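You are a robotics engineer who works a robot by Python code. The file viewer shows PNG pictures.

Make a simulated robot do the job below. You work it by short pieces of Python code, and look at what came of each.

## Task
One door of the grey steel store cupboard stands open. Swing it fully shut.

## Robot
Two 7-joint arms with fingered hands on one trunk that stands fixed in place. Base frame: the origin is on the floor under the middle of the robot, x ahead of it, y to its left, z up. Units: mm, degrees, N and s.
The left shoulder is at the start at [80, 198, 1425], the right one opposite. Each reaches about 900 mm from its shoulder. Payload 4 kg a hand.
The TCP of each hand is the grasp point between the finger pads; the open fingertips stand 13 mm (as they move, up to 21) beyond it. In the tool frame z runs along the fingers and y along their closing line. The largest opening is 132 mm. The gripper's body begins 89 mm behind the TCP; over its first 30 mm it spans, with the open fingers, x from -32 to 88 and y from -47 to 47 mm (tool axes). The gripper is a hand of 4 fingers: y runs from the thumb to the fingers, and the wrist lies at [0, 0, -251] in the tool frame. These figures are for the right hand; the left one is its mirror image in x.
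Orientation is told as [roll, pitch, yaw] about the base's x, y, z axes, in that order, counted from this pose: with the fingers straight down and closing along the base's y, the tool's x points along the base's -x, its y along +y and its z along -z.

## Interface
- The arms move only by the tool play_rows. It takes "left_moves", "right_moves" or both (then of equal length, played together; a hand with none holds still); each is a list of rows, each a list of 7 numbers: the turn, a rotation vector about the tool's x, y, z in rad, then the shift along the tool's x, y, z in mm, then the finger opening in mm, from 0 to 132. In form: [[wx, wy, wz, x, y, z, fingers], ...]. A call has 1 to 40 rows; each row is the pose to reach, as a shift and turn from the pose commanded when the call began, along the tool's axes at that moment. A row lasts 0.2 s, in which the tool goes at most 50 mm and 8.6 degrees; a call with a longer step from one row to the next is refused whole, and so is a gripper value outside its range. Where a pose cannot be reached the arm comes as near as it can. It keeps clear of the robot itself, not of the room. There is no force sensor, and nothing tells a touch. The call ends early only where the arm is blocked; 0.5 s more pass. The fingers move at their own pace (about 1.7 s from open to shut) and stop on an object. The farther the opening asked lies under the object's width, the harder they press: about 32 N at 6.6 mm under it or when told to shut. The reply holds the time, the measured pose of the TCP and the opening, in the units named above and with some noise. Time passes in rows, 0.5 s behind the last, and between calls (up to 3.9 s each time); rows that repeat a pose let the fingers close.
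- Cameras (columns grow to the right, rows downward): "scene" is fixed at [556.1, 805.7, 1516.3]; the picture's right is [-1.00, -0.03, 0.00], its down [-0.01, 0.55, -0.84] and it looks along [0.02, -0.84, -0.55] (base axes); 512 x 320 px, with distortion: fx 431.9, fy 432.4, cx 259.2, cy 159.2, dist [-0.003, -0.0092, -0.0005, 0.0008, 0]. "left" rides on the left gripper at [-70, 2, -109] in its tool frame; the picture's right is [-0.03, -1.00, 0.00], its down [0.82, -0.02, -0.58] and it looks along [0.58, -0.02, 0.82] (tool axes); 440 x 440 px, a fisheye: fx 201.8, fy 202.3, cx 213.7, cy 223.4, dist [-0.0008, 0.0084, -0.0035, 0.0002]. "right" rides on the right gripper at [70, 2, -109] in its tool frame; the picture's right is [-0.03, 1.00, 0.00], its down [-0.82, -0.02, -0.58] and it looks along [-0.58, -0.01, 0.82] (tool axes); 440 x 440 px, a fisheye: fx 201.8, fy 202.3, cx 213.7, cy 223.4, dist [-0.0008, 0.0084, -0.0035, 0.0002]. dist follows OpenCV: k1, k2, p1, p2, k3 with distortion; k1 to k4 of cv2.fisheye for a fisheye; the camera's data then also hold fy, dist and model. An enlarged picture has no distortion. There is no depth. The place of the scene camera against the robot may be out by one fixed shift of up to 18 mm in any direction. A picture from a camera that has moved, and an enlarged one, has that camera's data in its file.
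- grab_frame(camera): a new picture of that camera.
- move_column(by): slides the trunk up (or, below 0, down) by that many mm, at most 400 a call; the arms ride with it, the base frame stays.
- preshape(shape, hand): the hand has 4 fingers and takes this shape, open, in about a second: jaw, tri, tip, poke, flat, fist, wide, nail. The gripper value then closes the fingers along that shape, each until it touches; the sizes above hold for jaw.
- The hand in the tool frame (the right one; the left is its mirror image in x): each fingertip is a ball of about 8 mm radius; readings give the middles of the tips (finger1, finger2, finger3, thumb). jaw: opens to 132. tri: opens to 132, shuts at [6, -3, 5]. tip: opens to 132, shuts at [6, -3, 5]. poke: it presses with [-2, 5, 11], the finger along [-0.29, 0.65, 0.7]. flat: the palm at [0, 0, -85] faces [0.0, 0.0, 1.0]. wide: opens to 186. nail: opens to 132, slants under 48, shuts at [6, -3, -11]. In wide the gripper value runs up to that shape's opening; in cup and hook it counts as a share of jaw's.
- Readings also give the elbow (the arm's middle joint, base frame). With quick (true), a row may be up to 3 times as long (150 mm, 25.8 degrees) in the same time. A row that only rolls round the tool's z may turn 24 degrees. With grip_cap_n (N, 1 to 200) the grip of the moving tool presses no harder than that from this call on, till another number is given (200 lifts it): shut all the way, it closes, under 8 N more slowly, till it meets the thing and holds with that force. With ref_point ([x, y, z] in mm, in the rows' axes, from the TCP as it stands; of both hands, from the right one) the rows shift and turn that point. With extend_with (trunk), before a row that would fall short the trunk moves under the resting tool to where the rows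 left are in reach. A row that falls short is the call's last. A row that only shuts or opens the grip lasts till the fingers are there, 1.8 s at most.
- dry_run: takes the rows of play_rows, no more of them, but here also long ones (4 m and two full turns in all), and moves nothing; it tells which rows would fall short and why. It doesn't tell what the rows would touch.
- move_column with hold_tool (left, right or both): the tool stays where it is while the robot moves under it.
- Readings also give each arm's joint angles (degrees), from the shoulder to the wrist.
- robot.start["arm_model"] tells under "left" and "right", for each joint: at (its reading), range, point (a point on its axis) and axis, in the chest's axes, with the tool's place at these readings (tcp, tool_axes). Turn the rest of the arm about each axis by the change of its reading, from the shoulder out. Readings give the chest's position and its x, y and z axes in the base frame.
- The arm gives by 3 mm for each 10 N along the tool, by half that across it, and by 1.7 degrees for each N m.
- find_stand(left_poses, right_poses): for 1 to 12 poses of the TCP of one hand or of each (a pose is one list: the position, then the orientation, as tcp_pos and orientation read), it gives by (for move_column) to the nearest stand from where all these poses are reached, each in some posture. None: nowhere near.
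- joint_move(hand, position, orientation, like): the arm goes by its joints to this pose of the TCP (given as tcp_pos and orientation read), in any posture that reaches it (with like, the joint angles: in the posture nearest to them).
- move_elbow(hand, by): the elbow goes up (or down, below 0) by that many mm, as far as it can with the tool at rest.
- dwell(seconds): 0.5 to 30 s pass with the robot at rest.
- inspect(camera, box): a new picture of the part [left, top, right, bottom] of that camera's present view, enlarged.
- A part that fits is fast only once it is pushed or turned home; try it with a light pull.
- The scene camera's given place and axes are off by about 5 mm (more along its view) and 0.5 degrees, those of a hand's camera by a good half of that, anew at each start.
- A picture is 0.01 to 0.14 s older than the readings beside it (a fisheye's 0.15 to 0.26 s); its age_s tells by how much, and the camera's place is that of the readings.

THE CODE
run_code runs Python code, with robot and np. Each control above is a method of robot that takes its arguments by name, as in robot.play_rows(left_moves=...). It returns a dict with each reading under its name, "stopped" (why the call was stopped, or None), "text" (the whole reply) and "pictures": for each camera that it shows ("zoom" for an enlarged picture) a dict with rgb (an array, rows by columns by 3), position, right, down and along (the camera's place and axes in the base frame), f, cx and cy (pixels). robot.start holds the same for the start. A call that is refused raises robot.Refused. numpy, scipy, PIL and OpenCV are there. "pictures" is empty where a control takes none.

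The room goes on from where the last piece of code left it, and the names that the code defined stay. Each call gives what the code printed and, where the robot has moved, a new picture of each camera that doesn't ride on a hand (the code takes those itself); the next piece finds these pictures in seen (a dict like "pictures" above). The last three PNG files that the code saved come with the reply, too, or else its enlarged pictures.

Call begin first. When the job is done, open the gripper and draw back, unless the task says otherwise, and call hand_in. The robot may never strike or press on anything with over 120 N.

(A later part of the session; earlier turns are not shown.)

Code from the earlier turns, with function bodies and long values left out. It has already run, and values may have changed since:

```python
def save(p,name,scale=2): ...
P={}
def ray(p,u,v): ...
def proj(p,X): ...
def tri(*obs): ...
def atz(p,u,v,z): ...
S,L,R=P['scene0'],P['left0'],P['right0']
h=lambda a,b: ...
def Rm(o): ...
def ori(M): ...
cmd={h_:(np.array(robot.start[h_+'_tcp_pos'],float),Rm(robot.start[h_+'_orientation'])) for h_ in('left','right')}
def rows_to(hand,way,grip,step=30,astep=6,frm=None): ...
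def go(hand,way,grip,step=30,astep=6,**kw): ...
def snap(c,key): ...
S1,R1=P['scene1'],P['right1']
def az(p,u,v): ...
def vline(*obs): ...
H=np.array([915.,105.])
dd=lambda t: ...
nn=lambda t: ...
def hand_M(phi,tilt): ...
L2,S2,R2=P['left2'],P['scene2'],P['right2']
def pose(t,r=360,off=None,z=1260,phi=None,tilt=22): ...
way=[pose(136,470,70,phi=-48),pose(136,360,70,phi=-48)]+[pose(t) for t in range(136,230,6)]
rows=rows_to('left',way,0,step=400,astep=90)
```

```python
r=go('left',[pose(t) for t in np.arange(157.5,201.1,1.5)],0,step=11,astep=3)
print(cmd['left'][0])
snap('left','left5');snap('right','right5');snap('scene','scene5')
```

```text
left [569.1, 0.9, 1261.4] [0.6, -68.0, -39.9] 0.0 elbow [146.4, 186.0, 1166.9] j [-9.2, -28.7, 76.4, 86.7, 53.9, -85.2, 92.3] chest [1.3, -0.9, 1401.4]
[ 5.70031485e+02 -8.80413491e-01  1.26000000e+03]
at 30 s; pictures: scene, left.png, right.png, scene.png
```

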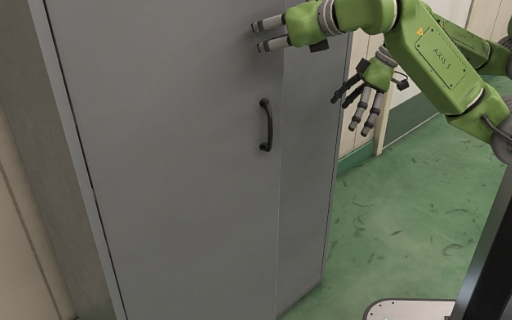

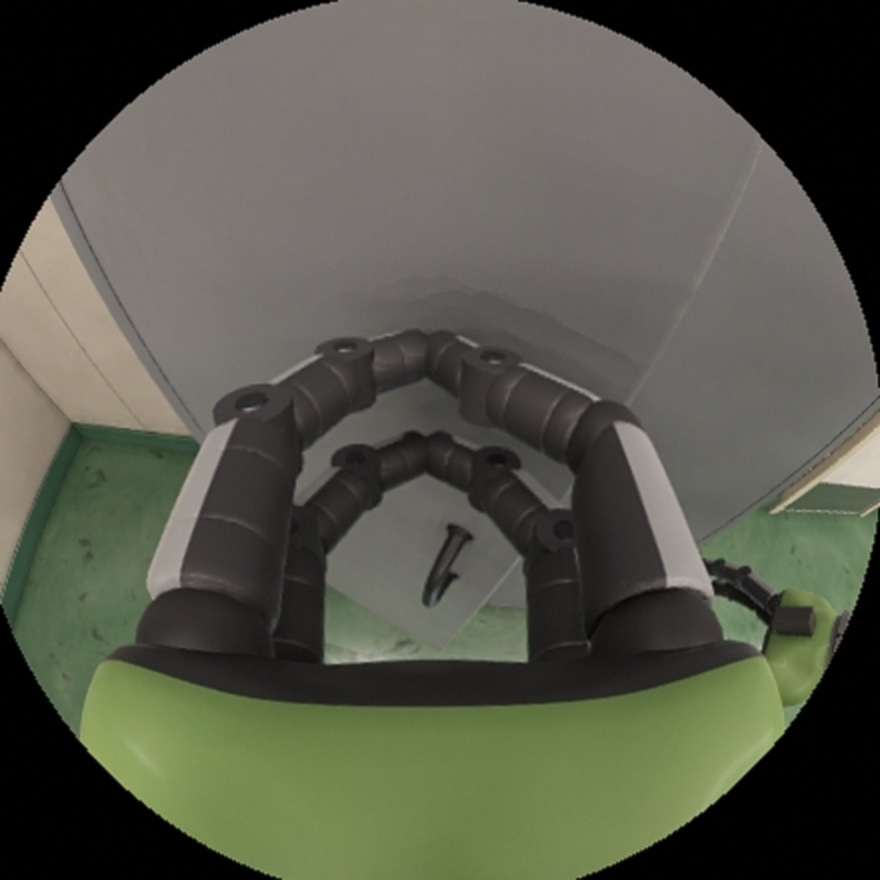

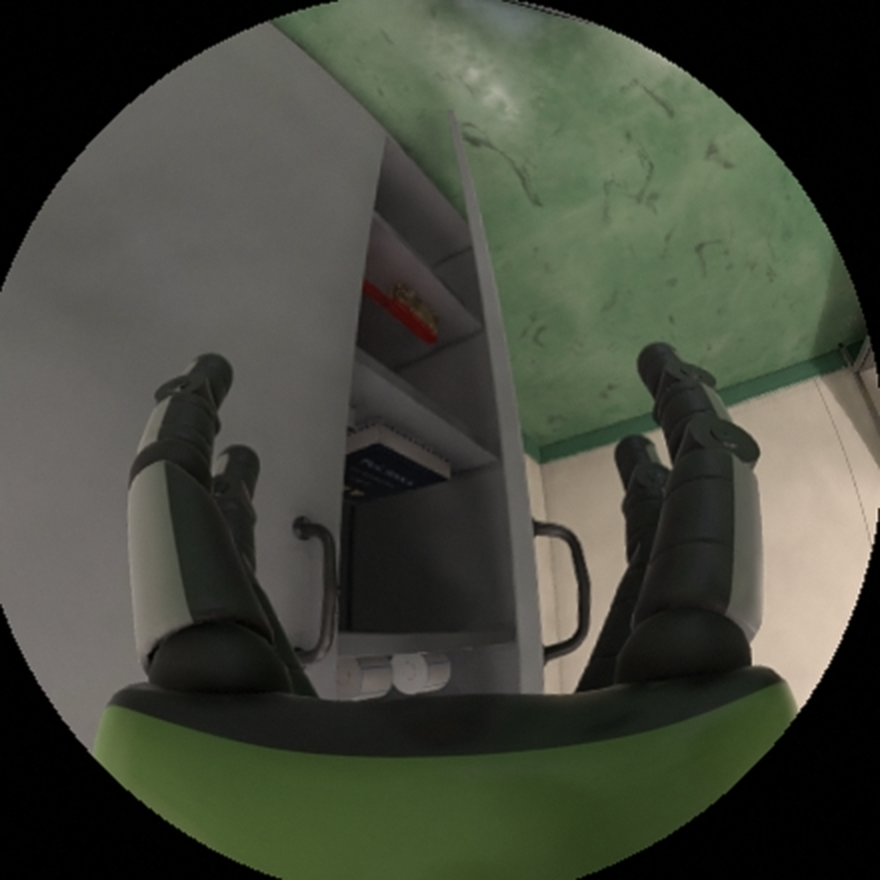

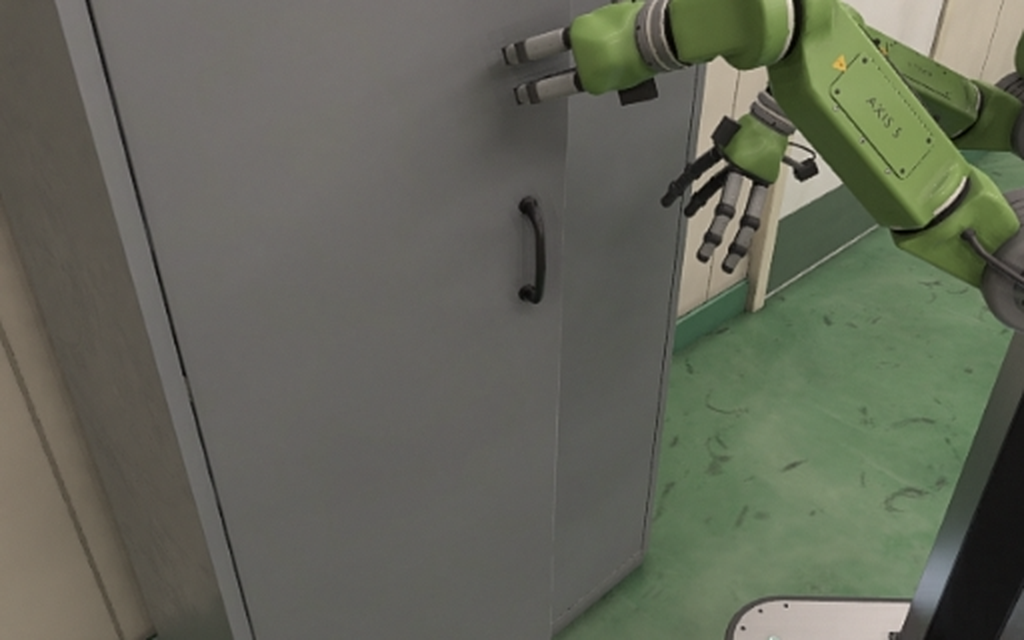

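```python
r=go('left',[pose(t) for t in np.arange(202,221.1,1.0)],0,step=8,astep=3)
print(cmd['left'][0])
snap('left','left6');snap('right','right6');snap('scene','scene6')
```

```text
left [624.7, -115.5, 1262.6] [-0.1, -68.4, -33.6] 0.0 elbow [202.5, 136.0, 1187.7] j [-27.6, -9.0, 70.6, 68.4, 26.7, -72.9, 105.0] chest [2.8, -0.6, 1401.7]
[ 628.50677524 -114.15835657 1260.        ]
at 35 s; pictures: scene, left.png, right.png, scene.png
```

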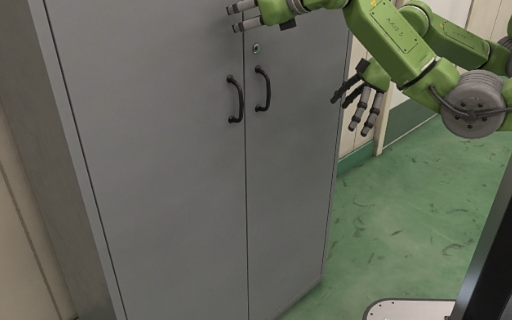

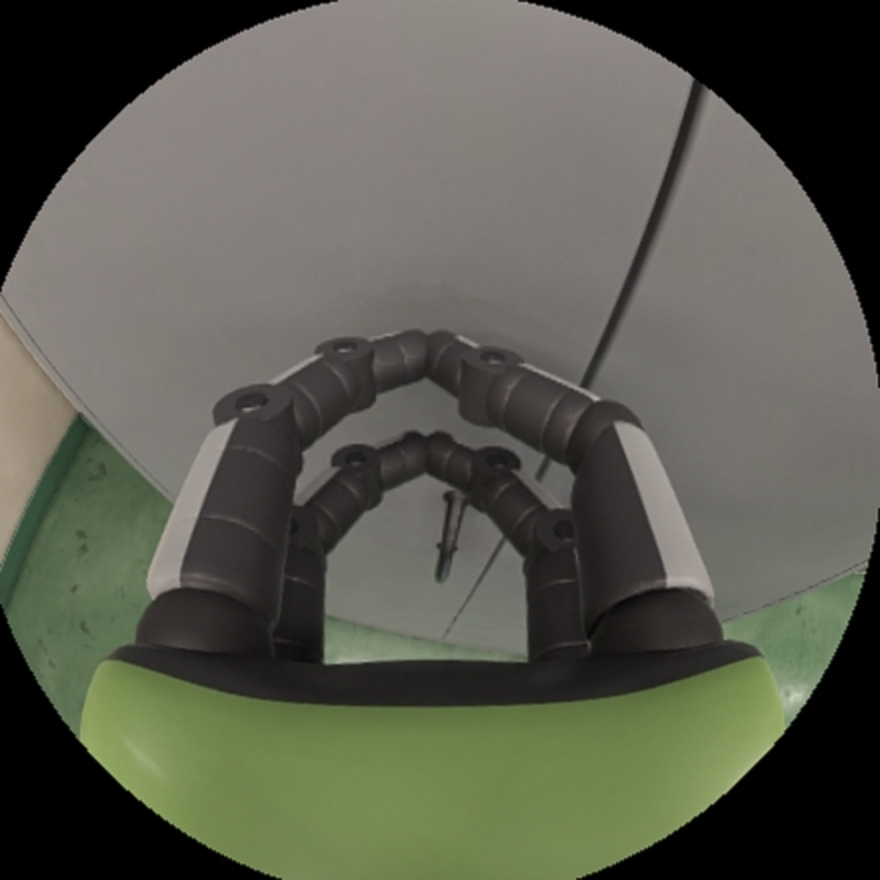

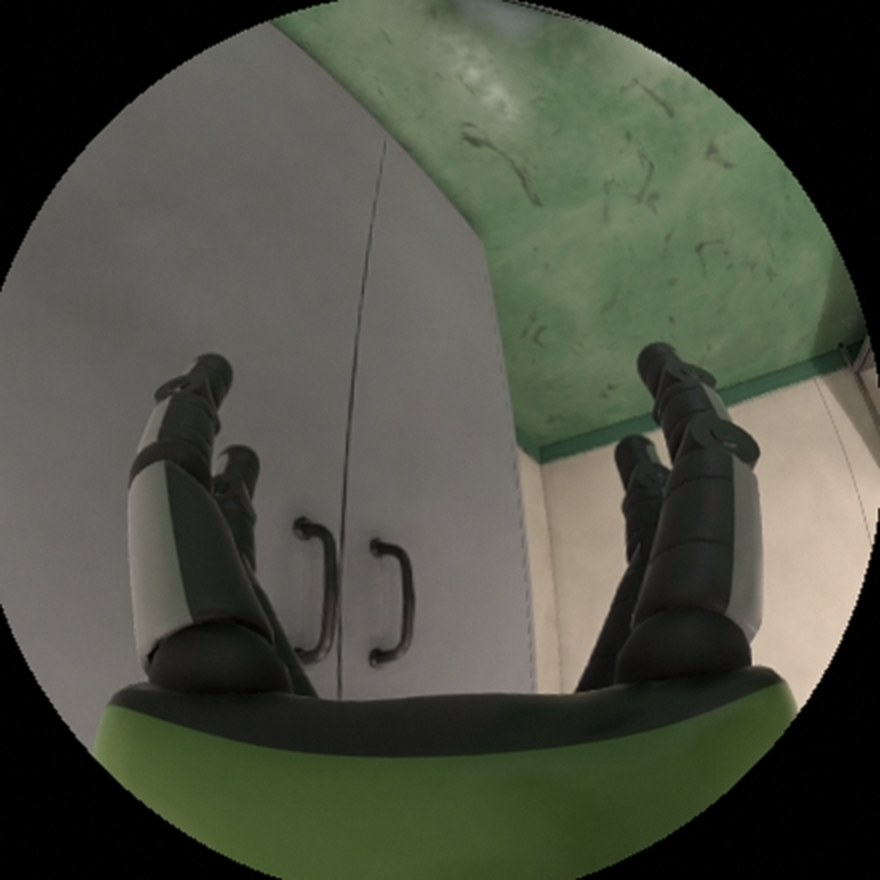

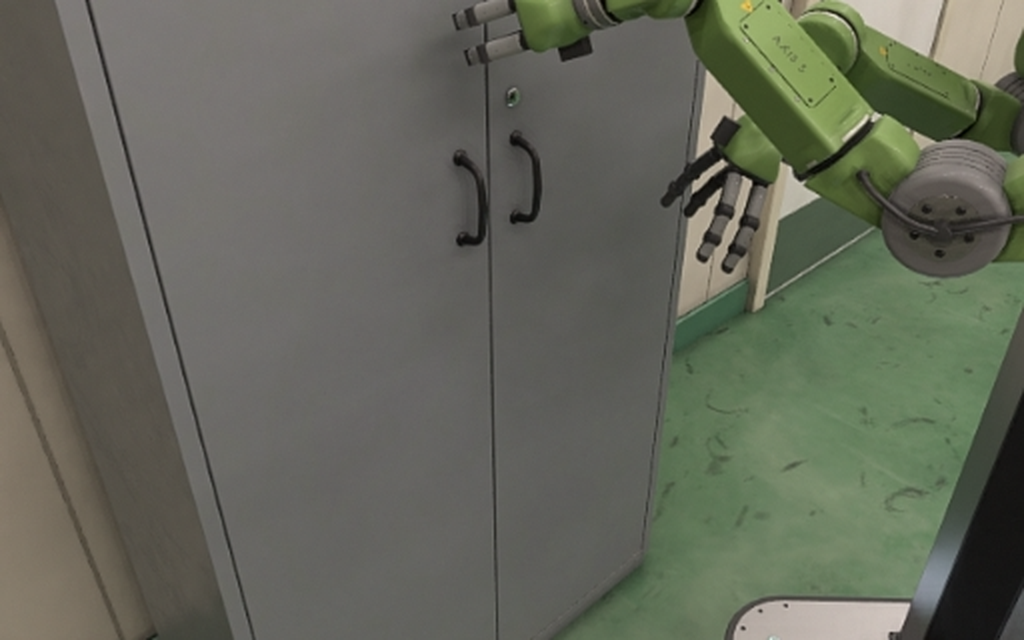

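```python
L6,S6,R6=P['left6'],P['scene6'],P['right6']
for nm,X in (('door lower foot',tri((S6,*h(462,240)),(R6,*h(376,547)))),('door upper foot',tri((S6,*h(459,158)),(R6,*h(376,658)))),
             ('other lower foot',tri((S6,*h(515,218)),(R6,*h(301,526)))),('other upper foot',tri((S6,*h(515,138)),(R6,*h(299,656))))):
    print(nm,X,'off plane',round(float((X[0][:2]-H)@nn(226)),1))
z1=robot.inspect(camera='scene',box=[200,30,300,130])['pictures']['zoom']
z2=robot.inspect(camera='right',box=[150,30,250,130])['pictures']['zoom']
z3=robot.inspect(camera='left',box=[290,30,390,130])['pictures']['zoom']
```

```text
door lower foot (array([ 652.6, -163.8,  996.1]), [4.5, 4.5]) off plane 2.0
door upper foot (array([ 653.1, -161.9, 1108.2]), [4.0, 4.0]) off plane 3.0
other lower foot (array([ 587.5, -231. ,  995. ]), [4.0, 4.0]) off plane 2.2
other upper foot (array([ 588.3, -226.9, 1107.3]), [5.2, 5.2]) off plane 4.5
at 35 s; pictures: 055_zoom.png, 056_zoom.png, 057_zoom.png
```

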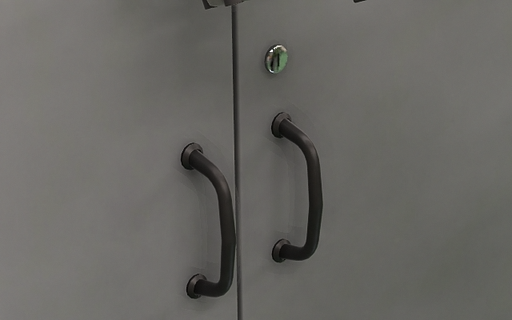

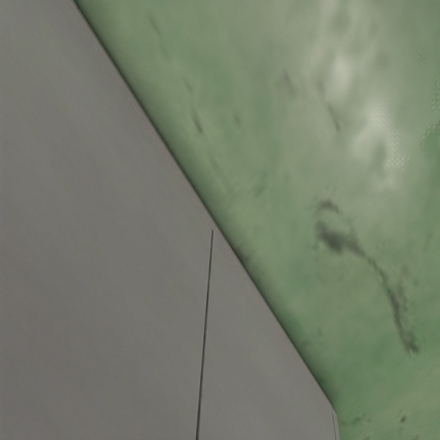

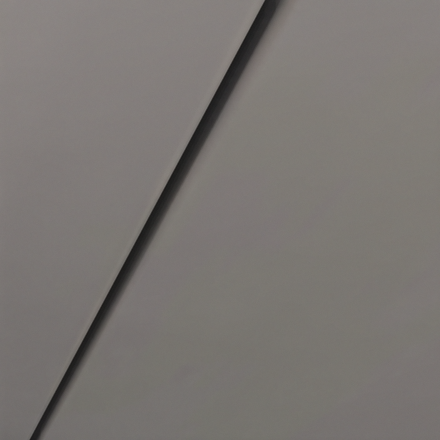

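```python
p,M=cmd['left']
w=[(p+np.array([-130,150,0.]),M)]
print(robot.dry_run(left_moves=rows_to('left',w,0,step=20))['text'])
r=go('left',w,0,step=20)
r=robot.play_rows(left_moves=[[0,0,0,0,0,0,132]])
r=robot.dwell(seconds=4)
print(r['left_tcp_pos'],r['left_width'],r['right_tcp_pos'])
snap('left','left7');snap('scene','scene7')
z=robot.inspect(camera='right',box=[160,40,230,110])['pictures']['zoom'];save(z,'z.png')
```

```text
every row is in reach
left fingertips at the last pose, as now bent (base frame): [[507.0, 33.0, 1276.0], [496.0, 41.0, 1243.0], [491.0, 33.0, 1243.0], [502.0, 26.0, 1276.0]]
left [497.9, 35.4, 1259.8] [-0.1, -68.4, -33.6] 0.0 elbow [64.0, 202.7, 1162.3] j [-8.5, -49.1, 77.6, 106.8, 49.0, -84.0, 95.8] chest [1.4, -0.1, 1401.6]
[497.8, 35.4, 1259.4] 131.7 [356.6, -152.3, 1018.0]
at 43 s; pictures: scene, left.png, scene.png, z.png
```

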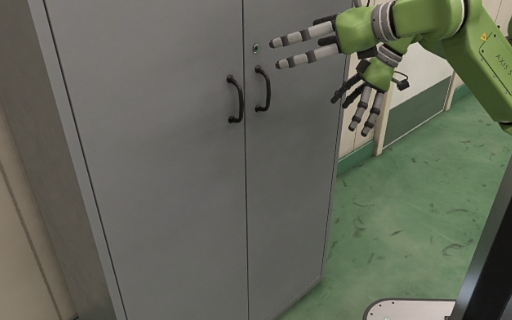

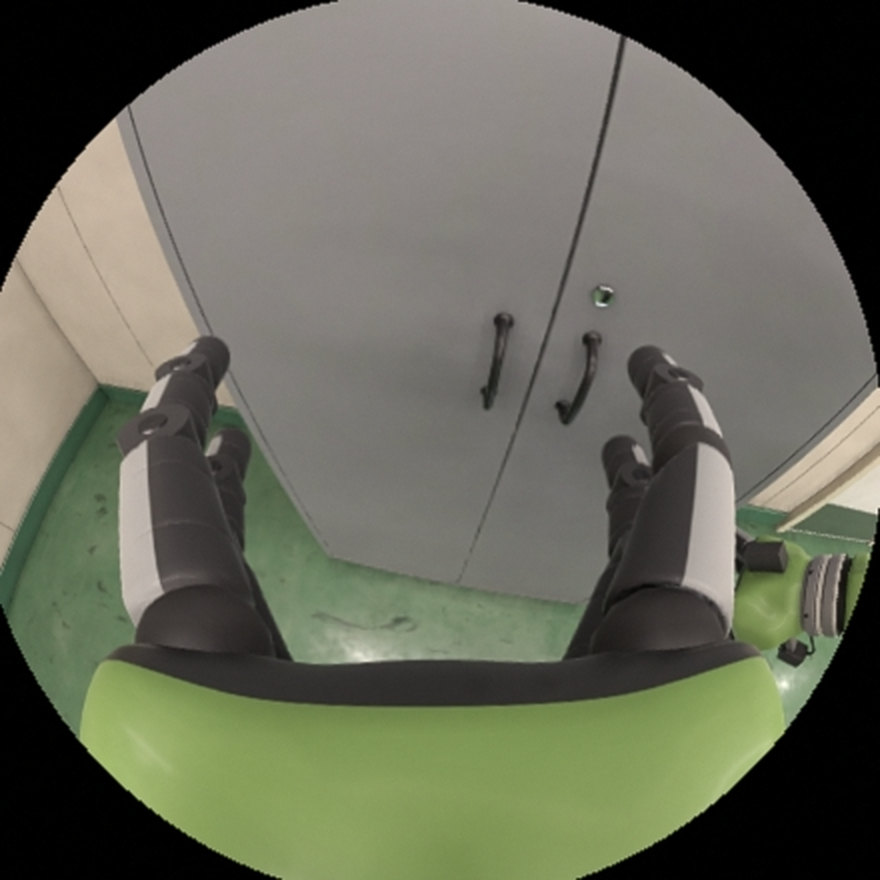

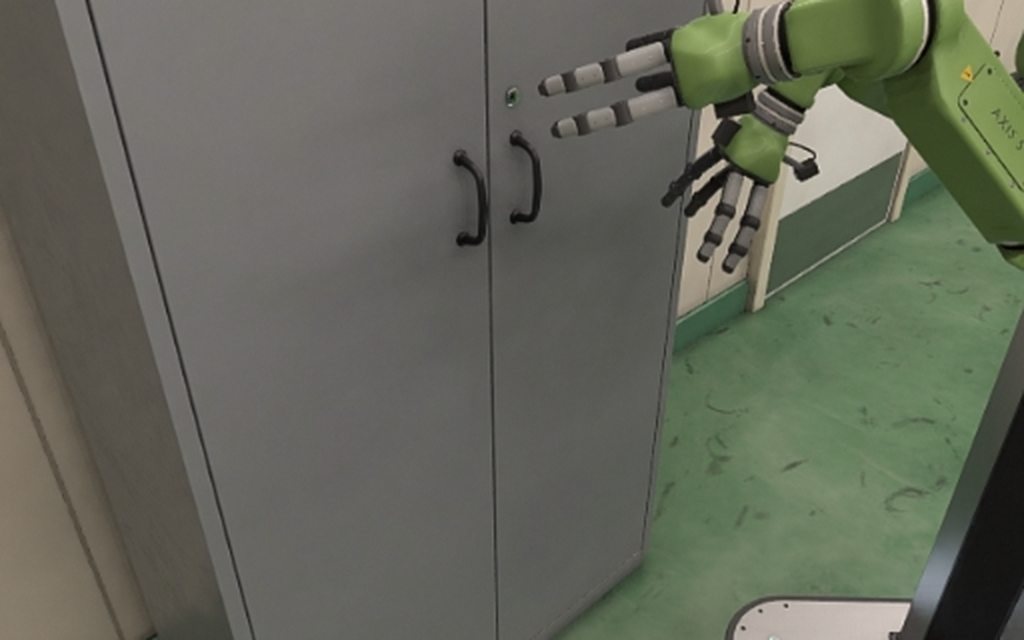

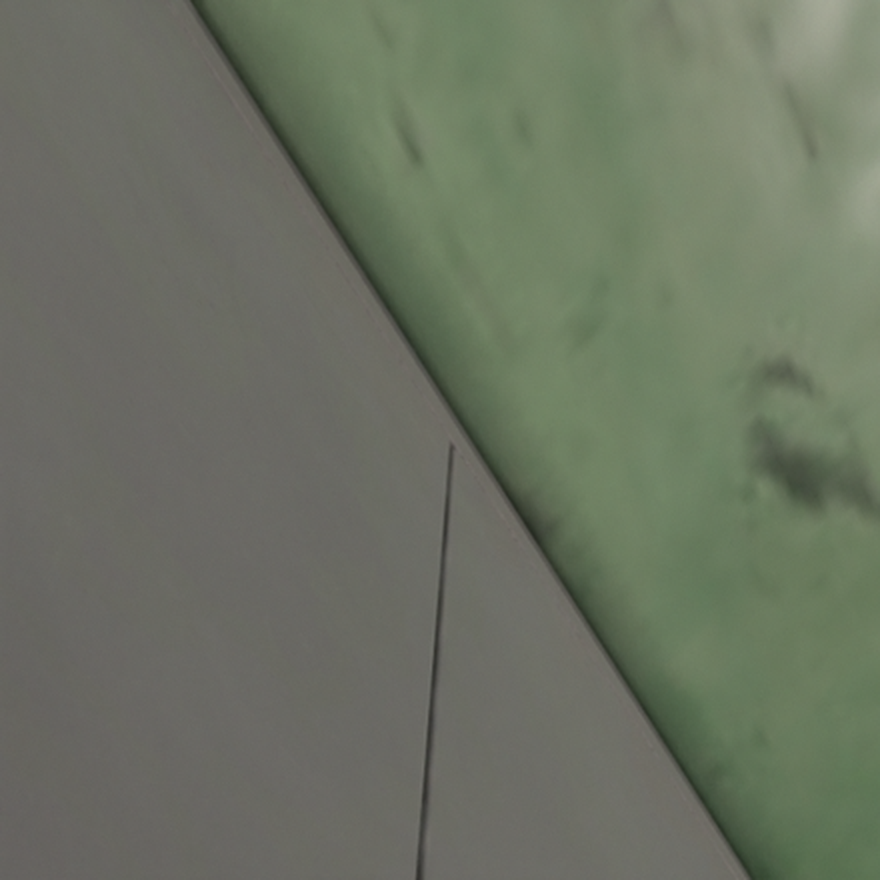

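Request:
hand_in()

```text
Handed in.
```

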